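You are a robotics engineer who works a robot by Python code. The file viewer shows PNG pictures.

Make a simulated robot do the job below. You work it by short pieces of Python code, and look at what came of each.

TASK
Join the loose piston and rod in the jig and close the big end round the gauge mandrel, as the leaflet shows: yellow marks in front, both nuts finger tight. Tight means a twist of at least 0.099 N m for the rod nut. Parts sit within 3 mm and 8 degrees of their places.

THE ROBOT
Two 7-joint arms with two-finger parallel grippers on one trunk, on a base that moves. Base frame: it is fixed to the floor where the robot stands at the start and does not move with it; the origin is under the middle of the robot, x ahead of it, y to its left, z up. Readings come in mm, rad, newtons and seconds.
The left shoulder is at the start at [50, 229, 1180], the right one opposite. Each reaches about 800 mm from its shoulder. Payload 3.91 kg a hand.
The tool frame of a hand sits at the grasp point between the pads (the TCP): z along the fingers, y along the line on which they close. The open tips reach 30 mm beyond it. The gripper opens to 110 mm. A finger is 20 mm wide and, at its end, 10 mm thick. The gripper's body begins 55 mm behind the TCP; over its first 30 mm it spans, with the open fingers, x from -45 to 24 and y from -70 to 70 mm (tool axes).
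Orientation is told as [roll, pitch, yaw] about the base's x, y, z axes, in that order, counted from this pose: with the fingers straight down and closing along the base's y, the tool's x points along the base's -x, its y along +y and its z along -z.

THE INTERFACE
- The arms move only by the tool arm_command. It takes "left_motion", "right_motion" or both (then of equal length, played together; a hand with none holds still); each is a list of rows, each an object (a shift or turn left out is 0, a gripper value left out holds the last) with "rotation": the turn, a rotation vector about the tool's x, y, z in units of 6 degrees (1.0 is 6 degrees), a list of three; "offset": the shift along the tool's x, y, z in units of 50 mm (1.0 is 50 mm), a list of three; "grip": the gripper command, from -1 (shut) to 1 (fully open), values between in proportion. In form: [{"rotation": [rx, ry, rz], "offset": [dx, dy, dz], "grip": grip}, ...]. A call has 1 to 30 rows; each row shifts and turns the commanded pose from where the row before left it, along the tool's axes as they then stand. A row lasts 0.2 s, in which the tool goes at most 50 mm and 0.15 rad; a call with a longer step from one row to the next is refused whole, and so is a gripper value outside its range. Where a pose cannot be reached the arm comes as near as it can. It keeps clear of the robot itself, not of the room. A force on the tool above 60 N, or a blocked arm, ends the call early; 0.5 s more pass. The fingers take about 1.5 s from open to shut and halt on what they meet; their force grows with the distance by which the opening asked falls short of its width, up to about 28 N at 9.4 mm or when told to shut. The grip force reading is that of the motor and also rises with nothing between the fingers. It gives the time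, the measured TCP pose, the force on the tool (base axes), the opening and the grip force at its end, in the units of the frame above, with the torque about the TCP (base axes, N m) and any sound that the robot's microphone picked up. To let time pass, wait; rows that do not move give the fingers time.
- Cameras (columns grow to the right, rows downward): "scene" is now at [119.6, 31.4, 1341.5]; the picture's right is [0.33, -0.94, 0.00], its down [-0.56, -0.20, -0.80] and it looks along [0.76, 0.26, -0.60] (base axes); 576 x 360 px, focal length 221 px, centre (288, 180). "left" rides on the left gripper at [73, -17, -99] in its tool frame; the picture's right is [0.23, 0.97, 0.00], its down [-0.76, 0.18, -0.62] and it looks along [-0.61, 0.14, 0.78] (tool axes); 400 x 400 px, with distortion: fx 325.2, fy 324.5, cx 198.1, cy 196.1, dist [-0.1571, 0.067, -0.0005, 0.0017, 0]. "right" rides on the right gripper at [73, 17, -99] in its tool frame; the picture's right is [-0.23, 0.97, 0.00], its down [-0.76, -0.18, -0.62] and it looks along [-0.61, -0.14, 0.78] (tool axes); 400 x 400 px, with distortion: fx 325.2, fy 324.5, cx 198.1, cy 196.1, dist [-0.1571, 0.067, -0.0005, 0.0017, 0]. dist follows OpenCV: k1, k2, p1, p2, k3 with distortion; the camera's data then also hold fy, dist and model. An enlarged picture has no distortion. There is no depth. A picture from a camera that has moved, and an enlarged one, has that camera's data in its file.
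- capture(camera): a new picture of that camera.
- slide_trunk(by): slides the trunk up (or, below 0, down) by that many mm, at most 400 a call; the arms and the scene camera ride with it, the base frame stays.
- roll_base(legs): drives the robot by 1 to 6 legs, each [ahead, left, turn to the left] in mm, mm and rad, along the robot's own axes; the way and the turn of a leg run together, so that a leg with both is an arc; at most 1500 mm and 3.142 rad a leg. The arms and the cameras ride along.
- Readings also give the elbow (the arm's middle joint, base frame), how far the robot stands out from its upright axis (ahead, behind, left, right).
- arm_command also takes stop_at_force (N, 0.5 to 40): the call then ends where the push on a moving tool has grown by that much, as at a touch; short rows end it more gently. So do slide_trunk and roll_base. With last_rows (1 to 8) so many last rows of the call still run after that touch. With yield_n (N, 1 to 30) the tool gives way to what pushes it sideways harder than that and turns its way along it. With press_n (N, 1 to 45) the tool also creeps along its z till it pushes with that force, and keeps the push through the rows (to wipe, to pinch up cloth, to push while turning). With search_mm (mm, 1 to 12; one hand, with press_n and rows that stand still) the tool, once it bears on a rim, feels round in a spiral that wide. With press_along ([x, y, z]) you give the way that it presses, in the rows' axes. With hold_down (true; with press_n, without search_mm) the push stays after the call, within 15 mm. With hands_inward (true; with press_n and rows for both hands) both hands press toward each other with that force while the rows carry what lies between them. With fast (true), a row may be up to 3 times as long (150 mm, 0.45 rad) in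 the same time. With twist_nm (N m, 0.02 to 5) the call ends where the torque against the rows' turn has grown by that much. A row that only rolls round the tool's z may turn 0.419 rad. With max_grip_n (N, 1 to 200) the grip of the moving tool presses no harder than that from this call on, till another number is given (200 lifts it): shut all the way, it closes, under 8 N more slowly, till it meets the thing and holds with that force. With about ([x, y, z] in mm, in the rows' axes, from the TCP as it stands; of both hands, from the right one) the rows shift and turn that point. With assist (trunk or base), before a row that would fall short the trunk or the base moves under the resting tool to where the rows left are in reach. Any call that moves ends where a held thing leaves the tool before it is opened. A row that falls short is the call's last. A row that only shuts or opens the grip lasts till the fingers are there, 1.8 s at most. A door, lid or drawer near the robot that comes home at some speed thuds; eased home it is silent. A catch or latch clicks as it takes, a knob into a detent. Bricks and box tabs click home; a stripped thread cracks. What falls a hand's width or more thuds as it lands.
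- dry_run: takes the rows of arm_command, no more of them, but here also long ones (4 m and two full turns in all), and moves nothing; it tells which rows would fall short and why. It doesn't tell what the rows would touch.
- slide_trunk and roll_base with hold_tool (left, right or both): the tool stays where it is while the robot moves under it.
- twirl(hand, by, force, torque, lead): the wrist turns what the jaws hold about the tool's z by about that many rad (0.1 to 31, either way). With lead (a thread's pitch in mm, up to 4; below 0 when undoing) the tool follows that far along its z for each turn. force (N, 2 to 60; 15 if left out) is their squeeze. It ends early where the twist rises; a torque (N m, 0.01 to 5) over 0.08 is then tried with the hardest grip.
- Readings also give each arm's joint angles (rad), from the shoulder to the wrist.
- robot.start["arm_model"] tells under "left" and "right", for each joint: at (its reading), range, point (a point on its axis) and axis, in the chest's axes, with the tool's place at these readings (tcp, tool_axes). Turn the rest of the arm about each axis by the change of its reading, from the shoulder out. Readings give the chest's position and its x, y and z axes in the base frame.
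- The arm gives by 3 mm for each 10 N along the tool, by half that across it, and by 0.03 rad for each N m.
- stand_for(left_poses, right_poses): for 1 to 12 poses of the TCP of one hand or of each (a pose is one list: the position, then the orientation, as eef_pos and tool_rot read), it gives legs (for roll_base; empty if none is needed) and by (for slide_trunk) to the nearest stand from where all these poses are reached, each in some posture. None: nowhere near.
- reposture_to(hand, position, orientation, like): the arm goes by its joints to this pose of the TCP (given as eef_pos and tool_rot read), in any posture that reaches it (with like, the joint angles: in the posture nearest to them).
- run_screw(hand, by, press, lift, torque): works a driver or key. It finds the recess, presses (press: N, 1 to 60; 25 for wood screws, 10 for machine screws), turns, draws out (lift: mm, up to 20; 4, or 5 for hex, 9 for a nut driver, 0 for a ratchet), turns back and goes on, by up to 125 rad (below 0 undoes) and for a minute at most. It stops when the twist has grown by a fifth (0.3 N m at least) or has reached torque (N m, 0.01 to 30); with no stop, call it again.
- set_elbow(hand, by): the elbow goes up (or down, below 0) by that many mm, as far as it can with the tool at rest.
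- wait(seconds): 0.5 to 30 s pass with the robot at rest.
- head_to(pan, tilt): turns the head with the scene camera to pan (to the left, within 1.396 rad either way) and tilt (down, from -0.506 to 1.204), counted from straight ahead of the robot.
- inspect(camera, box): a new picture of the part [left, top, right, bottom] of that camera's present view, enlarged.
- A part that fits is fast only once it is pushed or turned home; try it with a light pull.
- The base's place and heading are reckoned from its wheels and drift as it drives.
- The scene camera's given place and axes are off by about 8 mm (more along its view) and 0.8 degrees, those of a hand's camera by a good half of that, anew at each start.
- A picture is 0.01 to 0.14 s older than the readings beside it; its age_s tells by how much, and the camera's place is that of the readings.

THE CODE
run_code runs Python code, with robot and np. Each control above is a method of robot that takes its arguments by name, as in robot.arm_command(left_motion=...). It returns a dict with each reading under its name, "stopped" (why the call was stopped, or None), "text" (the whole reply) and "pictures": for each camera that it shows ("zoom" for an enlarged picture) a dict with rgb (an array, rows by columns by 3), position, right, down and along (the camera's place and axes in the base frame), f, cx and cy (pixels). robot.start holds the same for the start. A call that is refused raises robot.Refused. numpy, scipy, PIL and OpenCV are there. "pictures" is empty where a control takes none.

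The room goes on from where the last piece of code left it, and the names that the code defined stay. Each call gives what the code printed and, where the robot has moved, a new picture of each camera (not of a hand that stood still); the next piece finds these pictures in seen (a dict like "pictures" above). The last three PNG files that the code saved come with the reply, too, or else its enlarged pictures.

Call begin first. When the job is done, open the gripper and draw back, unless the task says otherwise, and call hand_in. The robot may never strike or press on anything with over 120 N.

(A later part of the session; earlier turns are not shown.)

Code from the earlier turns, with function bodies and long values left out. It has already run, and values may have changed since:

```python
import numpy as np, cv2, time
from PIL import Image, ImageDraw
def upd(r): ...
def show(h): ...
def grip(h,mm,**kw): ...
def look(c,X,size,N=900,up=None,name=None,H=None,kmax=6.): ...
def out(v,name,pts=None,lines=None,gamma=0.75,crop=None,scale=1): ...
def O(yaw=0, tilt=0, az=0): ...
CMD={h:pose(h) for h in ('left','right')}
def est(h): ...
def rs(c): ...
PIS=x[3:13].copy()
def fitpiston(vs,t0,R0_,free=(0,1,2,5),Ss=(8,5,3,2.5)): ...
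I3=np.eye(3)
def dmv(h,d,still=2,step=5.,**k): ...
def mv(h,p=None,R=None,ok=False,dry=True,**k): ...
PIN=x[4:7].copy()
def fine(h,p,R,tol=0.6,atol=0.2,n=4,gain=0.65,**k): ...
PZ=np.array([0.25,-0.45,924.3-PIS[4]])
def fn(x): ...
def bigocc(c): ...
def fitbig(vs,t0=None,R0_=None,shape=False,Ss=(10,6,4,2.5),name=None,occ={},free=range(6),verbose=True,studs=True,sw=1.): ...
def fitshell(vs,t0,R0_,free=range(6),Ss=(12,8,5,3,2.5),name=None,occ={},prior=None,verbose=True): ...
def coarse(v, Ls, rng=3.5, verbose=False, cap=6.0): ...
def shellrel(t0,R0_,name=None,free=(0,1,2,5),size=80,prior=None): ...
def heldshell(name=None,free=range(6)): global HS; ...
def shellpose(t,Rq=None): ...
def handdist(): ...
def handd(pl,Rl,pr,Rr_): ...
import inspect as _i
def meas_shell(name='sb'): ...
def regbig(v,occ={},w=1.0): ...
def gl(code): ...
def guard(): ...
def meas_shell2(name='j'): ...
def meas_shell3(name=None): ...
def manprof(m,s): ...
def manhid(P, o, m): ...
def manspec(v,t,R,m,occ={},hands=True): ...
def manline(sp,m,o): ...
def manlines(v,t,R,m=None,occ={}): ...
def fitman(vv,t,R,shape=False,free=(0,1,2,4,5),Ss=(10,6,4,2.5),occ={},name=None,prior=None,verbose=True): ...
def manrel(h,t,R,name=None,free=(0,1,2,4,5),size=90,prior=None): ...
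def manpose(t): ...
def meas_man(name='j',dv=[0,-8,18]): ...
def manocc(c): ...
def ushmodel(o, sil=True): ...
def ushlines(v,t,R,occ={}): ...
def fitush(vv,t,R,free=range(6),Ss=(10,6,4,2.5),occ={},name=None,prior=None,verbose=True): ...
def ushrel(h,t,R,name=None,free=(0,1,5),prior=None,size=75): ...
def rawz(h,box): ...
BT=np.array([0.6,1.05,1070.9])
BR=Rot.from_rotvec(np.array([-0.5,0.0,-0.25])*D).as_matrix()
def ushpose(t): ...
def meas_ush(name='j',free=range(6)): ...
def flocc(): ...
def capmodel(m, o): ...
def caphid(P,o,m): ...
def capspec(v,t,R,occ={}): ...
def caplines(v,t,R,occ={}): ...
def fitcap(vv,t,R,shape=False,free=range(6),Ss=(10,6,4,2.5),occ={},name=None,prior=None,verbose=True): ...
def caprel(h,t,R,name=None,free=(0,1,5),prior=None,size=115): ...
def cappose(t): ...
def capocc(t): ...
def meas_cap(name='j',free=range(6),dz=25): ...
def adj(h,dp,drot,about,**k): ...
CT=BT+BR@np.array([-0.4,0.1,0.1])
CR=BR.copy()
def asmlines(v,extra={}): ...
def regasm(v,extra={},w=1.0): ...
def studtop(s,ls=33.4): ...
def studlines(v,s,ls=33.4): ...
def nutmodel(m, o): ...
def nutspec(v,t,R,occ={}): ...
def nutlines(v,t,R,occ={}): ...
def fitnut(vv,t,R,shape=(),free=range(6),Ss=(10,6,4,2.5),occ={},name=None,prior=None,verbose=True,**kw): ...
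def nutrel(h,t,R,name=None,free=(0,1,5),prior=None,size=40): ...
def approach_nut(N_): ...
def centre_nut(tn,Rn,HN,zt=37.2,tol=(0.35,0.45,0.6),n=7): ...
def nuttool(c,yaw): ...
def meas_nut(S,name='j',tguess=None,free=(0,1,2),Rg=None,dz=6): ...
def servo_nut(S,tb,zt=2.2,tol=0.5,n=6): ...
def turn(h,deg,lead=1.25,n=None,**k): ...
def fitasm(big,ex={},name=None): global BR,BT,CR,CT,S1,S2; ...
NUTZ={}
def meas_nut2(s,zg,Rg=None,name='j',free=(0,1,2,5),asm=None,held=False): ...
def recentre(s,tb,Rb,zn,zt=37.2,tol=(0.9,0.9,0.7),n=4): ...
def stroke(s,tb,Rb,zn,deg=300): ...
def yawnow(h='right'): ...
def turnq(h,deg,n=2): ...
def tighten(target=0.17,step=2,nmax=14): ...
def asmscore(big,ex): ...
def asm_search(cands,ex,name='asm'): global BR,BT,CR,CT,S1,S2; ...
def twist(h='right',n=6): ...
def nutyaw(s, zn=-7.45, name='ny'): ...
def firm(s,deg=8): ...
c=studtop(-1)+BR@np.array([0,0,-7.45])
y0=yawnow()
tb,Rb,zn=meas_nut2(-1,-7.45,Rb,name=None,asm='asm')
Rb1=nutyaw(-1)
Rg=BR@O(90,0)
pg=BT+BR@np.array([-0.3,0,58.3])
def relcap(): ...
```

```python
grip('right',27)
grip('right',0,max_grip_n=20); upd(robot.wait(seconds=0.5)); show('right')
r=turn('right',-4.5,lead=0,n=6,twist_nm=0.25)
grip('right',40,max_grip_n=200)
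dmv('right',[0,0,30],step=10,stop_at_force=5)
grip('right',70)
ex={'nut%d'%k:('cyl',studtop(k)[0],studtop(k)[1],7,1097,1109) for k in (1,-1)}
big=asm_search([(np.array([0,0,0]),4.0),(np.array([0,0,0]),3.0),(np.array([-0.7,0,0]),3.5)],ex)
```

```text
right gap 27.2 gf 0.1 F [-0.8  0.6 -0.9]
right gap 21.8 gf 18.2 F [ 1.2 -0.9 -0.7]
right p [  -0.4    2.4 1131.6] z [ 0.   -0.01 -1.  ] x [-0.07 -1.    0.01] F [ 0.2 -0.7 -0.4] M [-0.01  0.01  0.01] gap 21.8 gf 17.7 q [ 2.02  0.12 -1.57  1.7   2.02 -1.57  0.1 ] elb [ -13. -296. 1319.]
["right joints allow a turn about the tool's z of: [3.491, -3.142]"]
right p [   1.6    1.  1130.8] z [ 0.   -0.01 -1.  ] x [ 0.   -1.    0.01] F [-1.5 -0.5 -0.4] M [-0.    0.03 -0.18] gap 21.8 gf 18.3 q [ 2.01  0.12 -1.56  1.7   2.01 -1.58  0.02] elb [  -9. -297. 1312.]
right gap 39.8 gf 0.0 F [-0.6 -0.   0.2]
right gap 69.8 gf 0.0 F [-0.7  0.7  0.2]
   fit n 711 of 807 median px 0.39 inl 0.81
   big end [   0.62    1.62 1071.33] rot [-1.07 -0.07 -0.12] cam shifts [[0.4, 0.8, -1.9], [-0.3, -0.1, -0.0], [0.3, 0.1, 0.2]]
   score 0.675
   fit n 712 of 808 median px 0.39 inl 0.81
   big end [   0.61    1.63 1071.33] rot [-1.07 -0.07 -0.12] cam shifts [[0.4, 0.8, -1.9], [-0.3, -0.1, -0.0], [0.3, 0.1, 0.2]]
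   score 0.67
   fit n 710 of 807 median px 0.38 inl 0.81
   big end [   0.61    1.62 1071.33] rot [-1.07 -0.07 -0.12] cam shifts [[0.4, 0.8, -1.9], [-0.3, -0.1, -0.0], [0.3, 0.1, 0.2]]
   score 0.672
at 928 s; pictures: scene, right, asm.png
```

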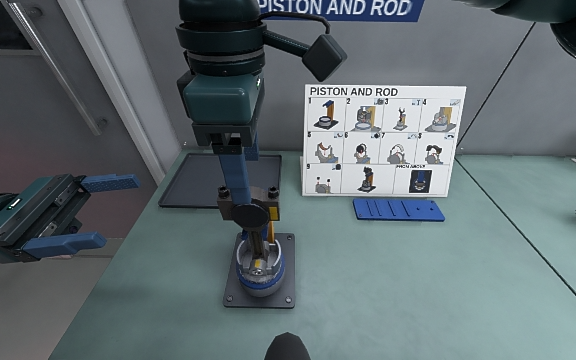

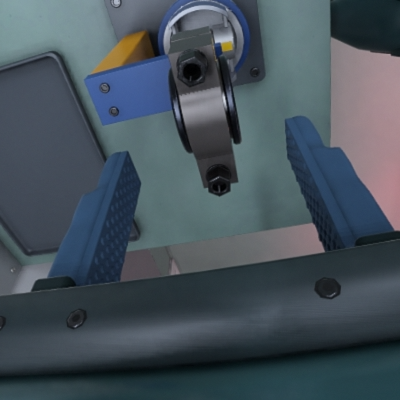

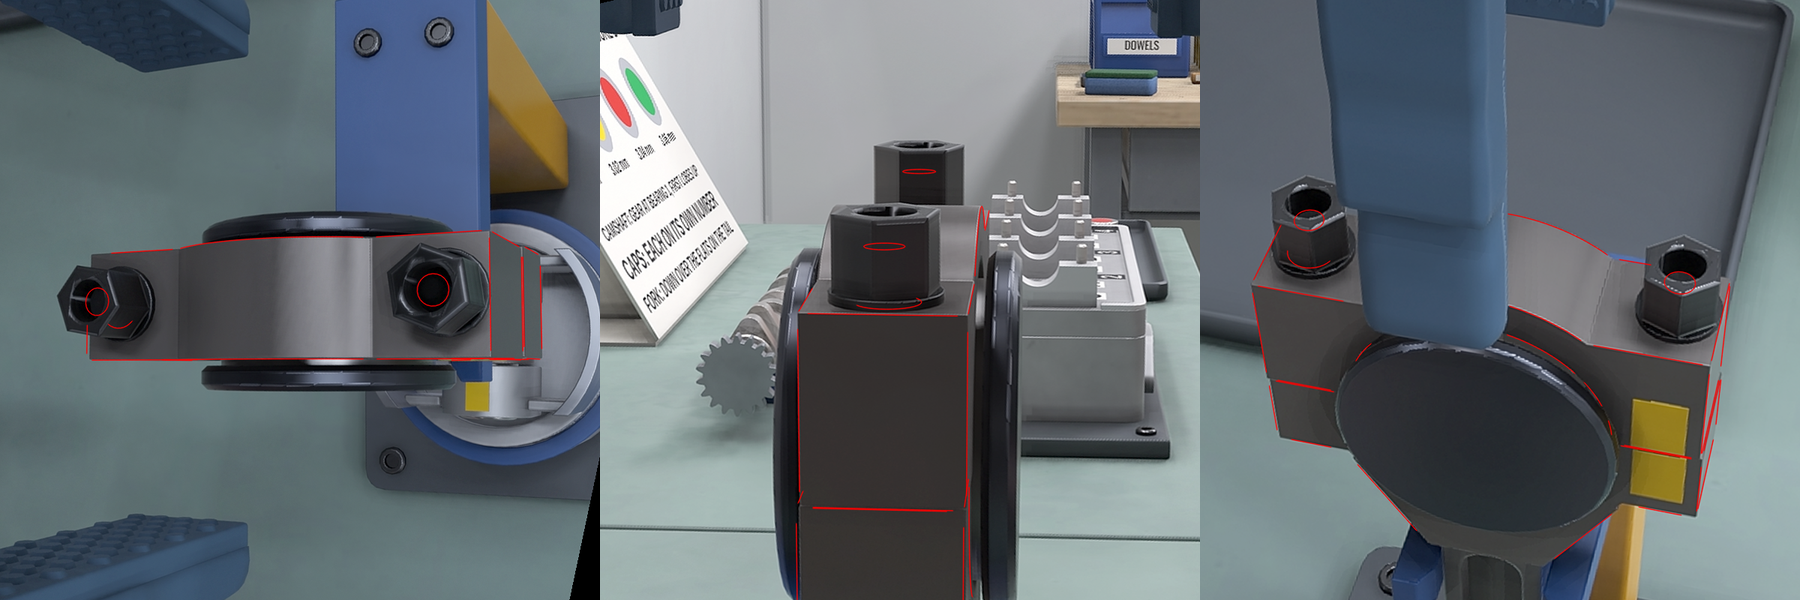

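```python
dmv('right',[0,0,20],step=20)
mv('right',[0,-150,1175],O(90,0),check=15)
mv('right',[-25,-125,1010],O(90,0),check=20)
print(PZ,PIN,PIS)
vR=look('right',[-12,0,924],95,N=850,name='oR'); vS=look('scene',[-10,0,924],110,N=850,name='oS'); vL=look('left',[0,0,924],110,N=850,name='oL')
```

```text
right p [  -0.7 -149.4 1176.5] err [-0.7  0.6  1.5] rerr [0.06 0.   0.29] F [-0.2 -0.7 -0.1] M [-0.06 -0.03  0.01] gap 69.8 q [ 2.06  0.6  -1.48  1.97  2.09 -1.74 -0.13] elb [ -60. -440. 1308.]
right p [ -23.8 -125.3 1013.1] err [ 1.2 -0.3  3.1] rerr [-0.06 -0.    0.17] F [ 0.3  0.2 -1.1] M [-0.04 -0.01 -0.01] gap 69.8 q [ 1.79  0.54 -1.7   2.2   1.72 -1.44  0.08] elb [ -18. -425. 1241.]
[  0.25  -0.45 895.49] [57.79 10.02  5.76] [50.49 40.65 37.36 26.71 28.81 28.99 11.66 15.77 10.41 16.37]
at 932 s; pictures: scene, right, oR.png, oS.png, oL.png
```

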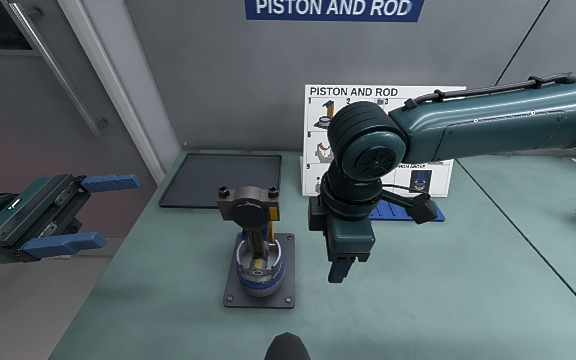

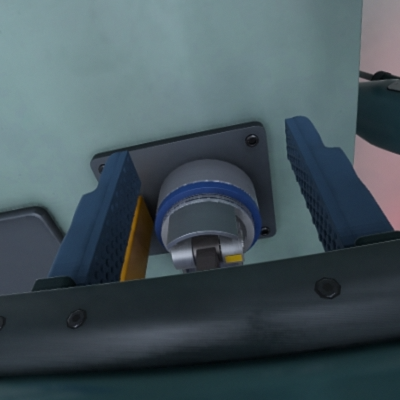

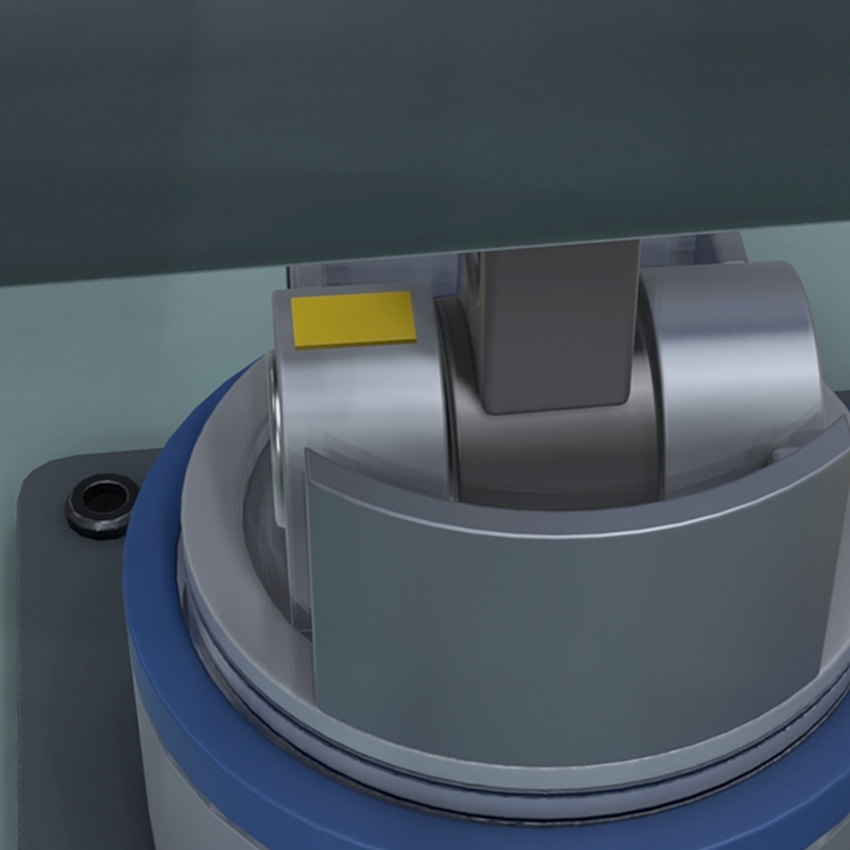

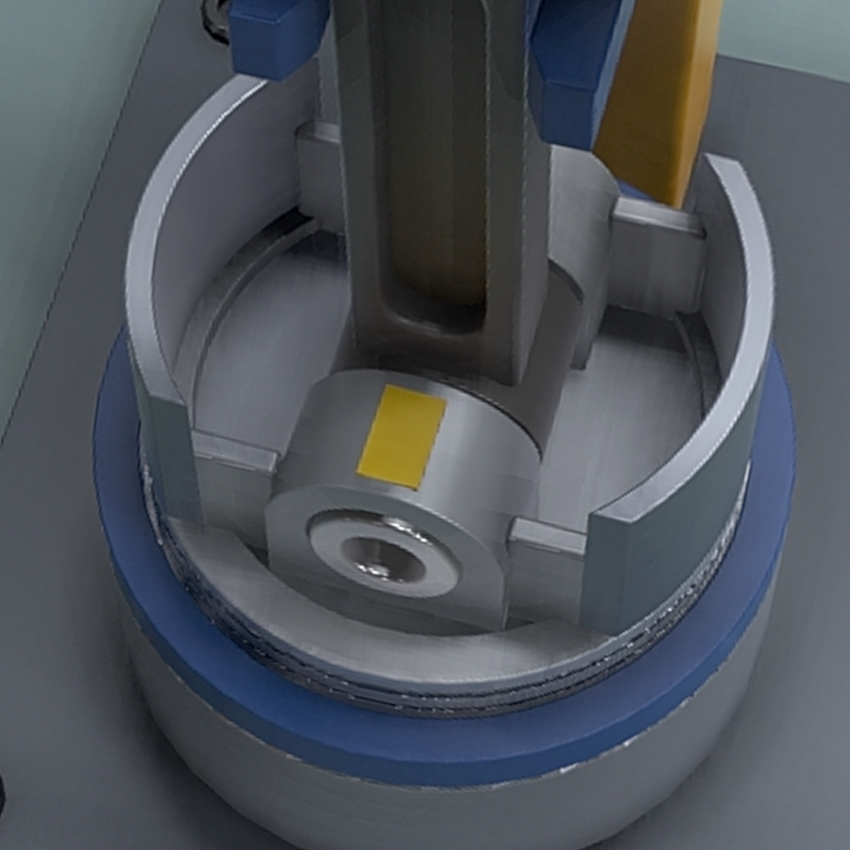

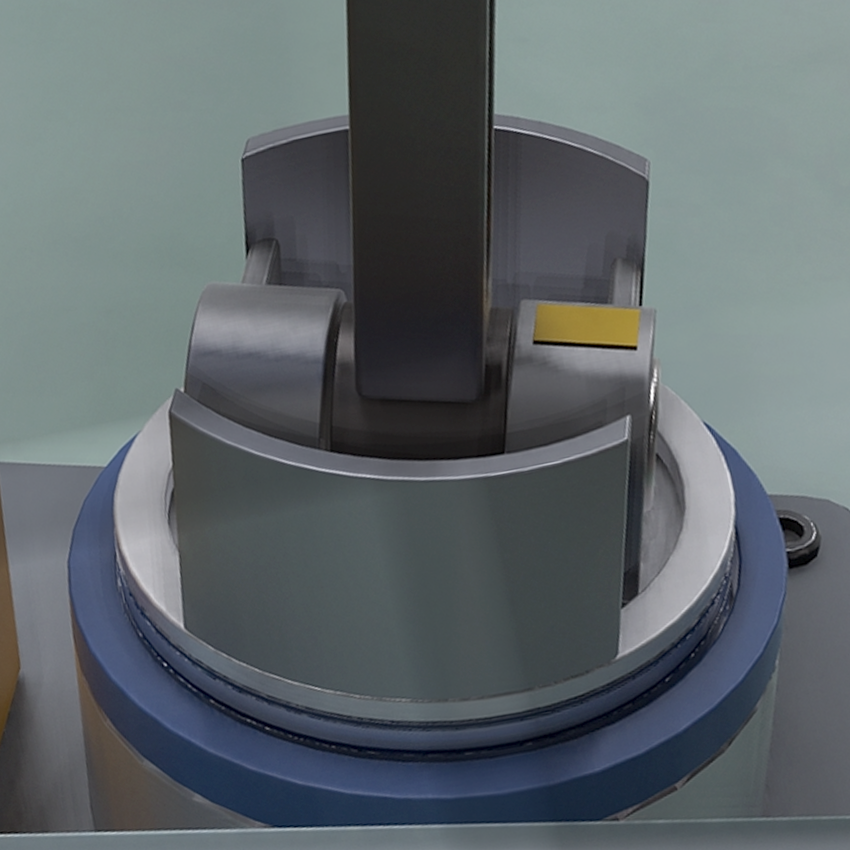

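```python
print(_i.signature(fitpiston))
try:
    print(fitpiston([vS,vL],PZ,I3))
except Exception as e: print('fit',repr(e))
mv('right',[-40,-200,1100],O(90,0),check=20)
mv('right',[-60,-300,1130],O(90,0),check=20)
grip('right',110)
dmv('left',[0,60,10],step=25,stop_at_force=6)
grip('left',110)
upd(robot.wait(seconds=3))
look('scene',[0,0,985],330,N=1000,name='fin')
r=robot.inspect(camera='scene',box=[298,82,470,200]); im=Image.fromarray(r['pictures']['zoom']['rgb']); 
look('scene',[295,-300,985],470,N=1400,H=900,name='leaf')
show('left'); show('right')
```

```text
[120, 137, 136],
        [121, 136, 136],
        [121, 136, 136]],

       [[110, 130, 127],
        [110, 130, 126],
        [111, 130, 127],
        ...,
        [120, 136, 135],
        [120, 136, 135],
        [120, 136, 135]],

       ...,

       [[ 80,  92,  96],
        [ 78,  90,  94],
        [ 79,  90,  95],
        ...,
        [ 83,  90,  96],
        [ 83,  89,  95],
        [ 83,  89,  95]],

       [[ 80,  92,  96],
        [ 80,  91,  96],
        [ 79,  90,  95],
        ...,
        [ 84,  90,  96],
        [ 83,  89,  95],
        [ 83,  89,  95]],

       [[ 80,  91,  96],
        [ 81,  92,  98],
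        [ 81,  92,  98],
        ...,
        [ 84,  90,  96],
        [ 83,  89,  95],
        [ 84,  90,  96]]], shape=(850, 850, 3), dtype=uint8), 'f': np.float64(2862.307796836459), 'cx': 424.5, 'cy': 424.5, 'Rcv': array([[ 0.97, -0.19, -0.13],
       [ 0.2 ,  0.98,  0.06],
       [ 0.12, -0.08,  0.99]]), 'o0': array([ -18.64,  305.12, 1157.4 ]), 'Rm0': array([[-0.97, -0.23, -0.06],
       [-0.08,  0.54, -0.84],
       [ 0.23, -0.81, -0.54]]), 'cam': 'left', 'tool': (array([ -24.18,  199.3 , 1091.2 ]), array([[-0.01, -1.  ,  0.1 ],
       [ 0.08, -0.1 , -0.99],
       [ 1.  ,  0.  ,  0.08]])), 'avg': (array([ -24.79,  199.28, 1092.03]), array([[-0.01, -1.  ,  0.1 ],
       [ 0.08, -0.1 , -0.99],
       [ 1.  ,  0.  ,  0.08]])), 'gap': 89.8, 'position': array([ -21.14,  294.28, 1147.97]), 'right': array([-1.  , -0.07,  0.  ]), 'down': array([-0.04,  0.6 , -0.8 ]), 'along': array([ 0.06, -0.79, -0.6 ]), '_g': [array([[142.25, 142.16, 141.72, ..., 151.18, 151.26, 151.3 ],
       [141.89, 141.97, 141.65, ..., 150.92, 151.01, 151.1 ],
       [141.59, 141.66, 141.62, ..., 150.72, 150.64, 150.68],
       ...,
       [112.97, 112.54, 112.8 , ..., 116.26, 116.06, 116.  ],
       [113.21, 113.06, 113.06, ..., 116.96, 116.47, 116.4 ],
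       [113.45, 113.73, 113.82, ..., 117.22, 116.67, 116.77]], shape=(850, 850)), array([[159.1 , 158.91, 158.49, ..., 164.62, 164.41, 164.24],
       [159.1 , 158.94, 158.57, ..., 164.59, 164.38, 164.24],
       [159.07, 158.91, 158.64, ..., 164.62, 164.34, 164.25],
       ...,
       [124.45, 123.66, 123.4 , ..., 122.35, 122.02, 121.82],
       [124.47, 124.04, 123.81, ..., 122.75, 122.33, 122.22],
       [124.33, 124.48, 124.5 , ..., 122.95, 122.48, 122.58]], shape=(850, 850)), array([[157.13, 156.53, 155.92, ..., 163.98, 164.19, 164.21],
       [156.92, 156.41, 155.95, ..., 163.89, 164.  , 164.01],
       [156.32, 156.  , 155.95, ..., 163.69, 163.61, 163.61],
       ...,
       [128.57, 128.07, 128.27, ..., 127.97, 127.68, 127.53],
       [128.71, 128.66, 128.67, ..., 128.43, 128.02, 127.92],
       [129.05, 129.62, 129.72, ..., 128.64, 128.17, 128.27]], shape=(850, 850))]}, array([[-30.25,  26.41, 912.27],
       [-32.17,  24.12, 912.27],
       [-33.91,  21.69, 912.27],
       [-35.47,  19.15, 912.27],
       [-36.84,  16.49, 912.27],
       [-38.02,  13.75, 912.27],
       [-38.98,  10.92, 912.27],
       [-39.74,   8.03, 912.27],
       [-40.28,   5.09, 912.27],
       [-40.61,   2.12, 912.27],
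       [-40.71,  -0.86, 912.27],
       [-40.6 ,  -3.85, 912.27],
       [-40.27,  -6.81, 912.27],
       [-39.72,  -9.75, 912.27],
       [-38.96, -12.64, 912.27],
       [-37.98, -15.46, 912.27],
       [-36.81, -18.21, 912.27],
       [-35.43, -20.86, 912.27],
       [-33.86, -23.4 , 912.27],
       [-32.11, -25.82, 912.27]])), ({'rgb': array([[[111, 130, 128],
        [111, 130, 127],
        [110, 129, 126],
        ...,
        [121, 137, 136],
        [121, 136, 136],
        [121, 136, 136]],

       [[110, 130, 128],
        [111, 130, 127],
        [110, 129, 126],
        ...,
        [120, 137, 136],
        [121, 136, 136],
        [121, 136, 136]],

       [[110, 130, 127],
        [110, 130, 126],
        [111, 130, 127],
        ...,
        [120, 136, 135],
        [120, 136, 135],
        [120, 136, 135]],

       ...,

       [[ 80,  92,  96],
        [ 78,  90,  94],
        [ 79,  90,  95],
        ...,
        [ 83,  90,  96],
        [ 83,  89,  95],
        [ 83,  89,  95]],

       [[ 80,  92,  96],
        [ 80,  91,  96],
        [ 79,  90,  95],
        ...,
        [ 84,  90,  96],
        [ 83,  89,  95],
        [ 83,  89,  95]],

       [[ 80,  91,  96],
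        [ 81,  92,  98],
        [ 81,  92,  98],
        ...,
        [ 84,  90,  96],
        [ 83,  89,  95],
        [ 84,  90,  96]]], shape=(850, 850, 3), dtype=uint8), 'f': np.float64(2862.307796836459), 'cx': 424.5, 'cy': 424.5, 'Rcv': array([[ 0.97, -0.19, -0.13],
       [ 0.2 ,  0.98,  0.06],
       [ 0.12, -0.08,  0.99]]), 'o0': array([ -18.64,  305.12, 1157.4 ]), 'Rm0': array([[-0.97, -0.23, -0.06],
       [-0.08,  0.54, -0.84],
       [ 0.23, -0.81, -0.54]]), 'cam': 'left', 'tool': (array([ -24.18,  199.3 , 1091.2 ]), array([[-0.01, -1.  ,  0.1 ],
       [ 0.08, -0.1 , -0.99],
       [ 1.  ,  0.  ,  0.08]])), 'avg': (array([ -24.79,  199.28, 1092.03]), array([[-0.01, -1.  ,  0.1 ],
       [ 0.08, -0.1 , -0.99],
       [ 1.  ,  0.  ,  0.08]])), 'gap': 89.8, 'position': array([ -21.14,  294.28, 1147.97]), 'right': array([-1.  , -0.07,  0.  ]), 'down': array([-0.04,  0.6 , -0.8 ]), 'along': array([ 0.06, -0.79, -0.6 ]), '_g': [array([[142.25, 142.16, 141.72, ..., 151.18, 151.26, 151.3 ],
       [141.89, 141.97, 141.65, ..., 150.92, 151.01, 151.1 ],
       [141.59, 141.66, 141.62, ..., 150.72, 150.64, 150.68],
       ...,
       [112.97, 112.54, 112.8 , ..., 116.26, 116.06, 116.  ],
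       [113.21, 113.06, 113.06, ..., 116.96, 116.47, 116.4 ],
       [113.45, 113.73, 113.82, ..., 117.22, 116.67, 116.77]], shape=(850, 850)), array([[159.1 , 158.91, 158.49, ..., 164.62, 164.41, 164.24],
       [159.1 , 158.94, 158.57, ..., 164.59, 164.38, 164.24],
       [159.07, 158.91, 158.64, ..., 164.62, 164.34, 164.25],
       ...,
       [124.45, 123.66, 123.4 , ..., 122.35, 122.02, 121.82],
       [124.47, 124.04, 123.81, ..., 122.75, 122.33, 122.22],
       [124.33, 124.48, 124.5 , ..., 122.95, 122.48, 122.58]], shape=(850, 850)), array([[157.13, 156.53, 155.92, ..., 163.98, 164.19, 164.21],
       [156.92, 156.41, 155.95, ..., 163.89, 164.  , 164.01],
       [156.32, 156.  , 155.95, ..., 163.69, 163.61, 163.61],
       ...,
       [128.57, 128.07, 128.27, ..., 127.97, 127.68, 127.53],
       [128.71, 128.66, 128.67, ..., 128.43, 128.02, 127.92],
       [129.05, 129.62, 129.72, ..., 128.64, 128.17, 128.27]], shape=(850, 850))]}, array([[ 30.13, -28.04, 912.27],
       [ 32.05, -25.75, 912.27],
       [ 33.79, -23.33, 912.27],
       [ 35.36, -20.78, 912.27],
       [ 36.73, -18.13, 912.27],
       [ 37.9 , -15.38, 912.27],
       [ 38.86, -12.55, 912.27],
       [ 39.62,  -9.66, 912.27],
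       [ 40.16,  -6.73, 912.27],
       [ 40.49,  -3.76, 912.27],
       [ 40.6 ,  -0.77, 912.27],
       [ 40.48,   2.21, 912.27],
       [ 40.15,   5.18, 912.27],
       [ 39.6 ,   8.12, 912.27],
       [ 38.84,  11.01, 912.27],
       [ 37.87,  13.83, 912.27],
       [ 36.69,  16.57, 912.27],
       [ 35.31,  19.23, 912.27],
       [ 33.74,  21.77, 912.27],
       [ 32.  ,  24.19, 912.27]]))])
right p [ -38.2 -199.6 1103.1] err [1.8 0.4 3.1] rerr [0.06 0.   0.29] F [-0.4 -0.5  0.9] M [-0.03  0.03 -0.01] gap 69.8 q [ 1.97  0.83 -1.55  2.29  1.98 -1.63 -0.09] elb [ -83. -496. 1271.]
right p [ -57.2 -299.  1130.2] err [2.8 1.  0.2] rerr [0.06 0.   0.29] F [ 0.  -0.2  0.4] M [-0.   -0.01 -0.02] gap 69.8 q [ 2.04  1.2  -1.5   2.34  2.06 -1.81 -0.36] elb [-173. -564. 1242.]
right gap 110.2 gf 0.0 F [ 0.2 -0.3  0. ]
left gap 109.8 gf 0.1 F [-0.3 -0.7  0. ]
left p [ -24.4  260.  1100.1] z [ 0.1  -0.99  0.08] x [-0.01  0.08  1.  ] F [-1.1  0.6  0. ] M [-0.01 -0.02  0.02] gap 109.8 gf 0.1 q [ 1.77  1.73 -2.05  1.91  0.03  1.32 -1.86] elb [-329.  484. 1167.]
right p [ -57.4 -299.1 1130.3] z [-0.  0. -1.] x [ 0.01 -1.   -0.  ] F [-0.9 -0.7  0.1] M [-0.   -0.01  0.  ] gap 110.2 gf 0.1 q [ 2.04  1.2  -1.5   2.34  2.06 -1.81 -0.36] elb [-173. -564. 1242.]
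at 942 s; pictures: scene, right, left, fin.png, leaf.png
```

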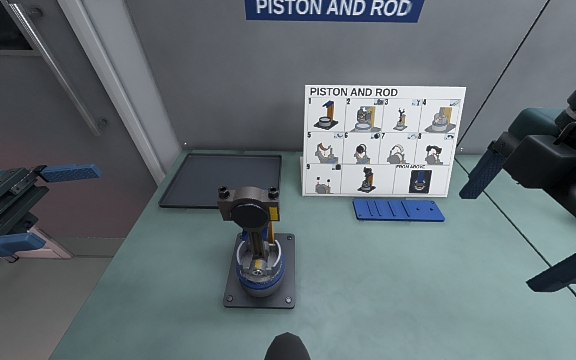

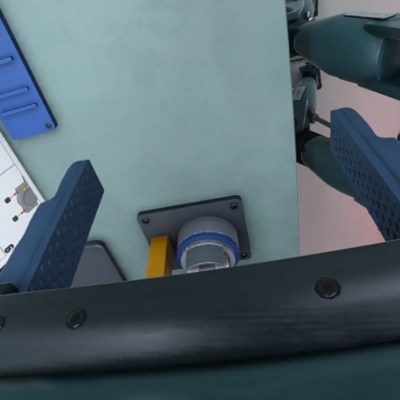

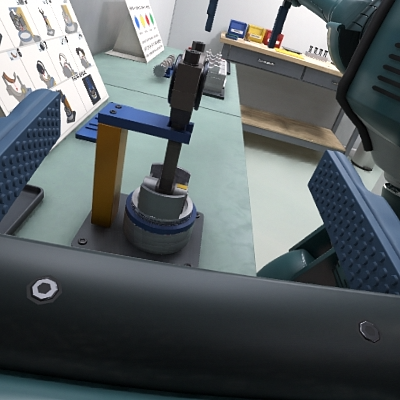

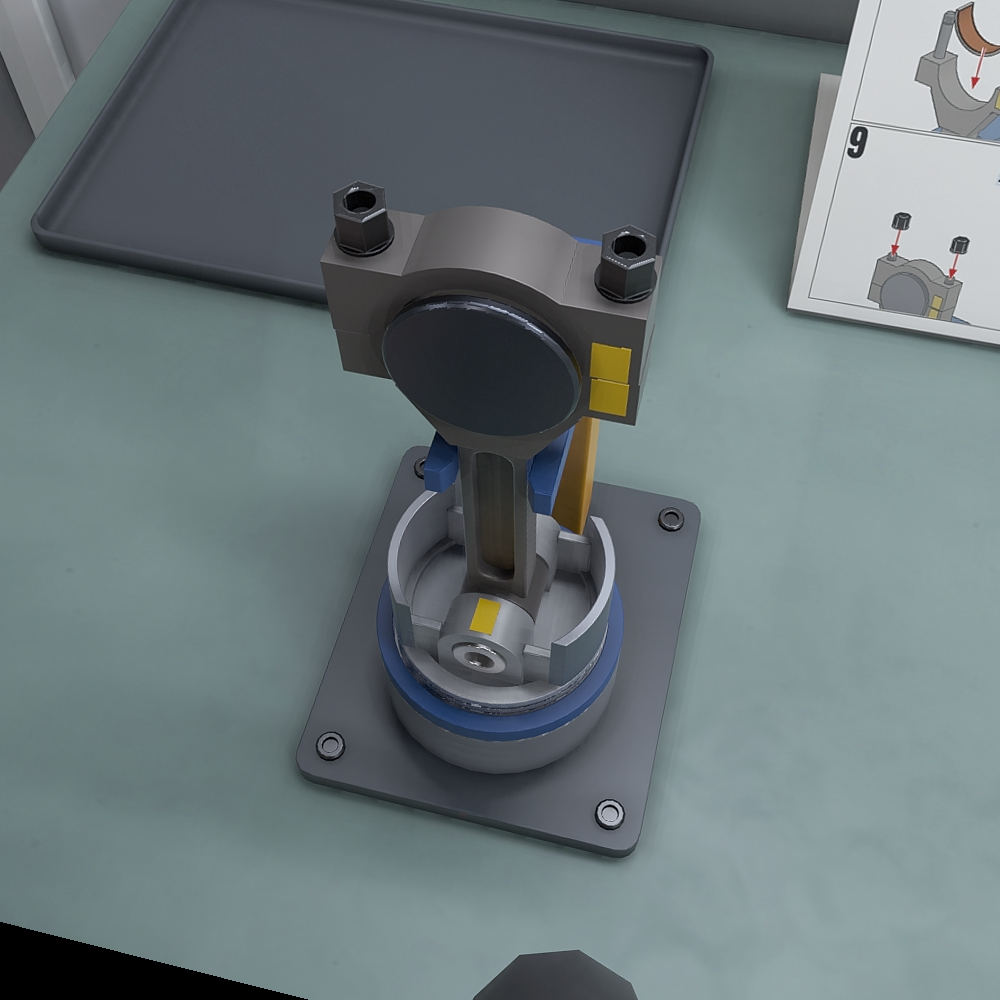

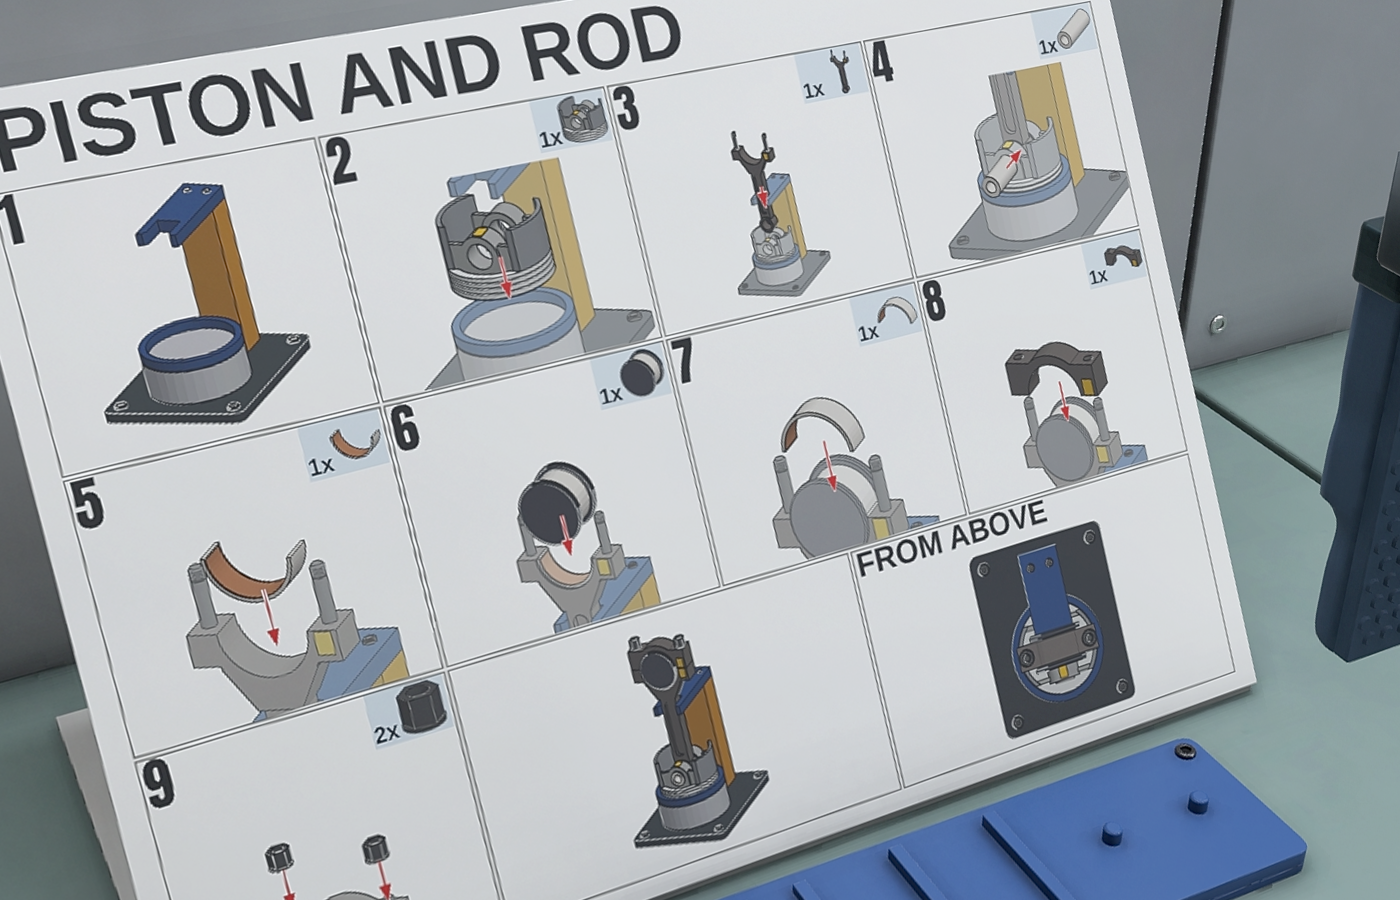

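Request:
hand_in()

```text
Handed in.
```

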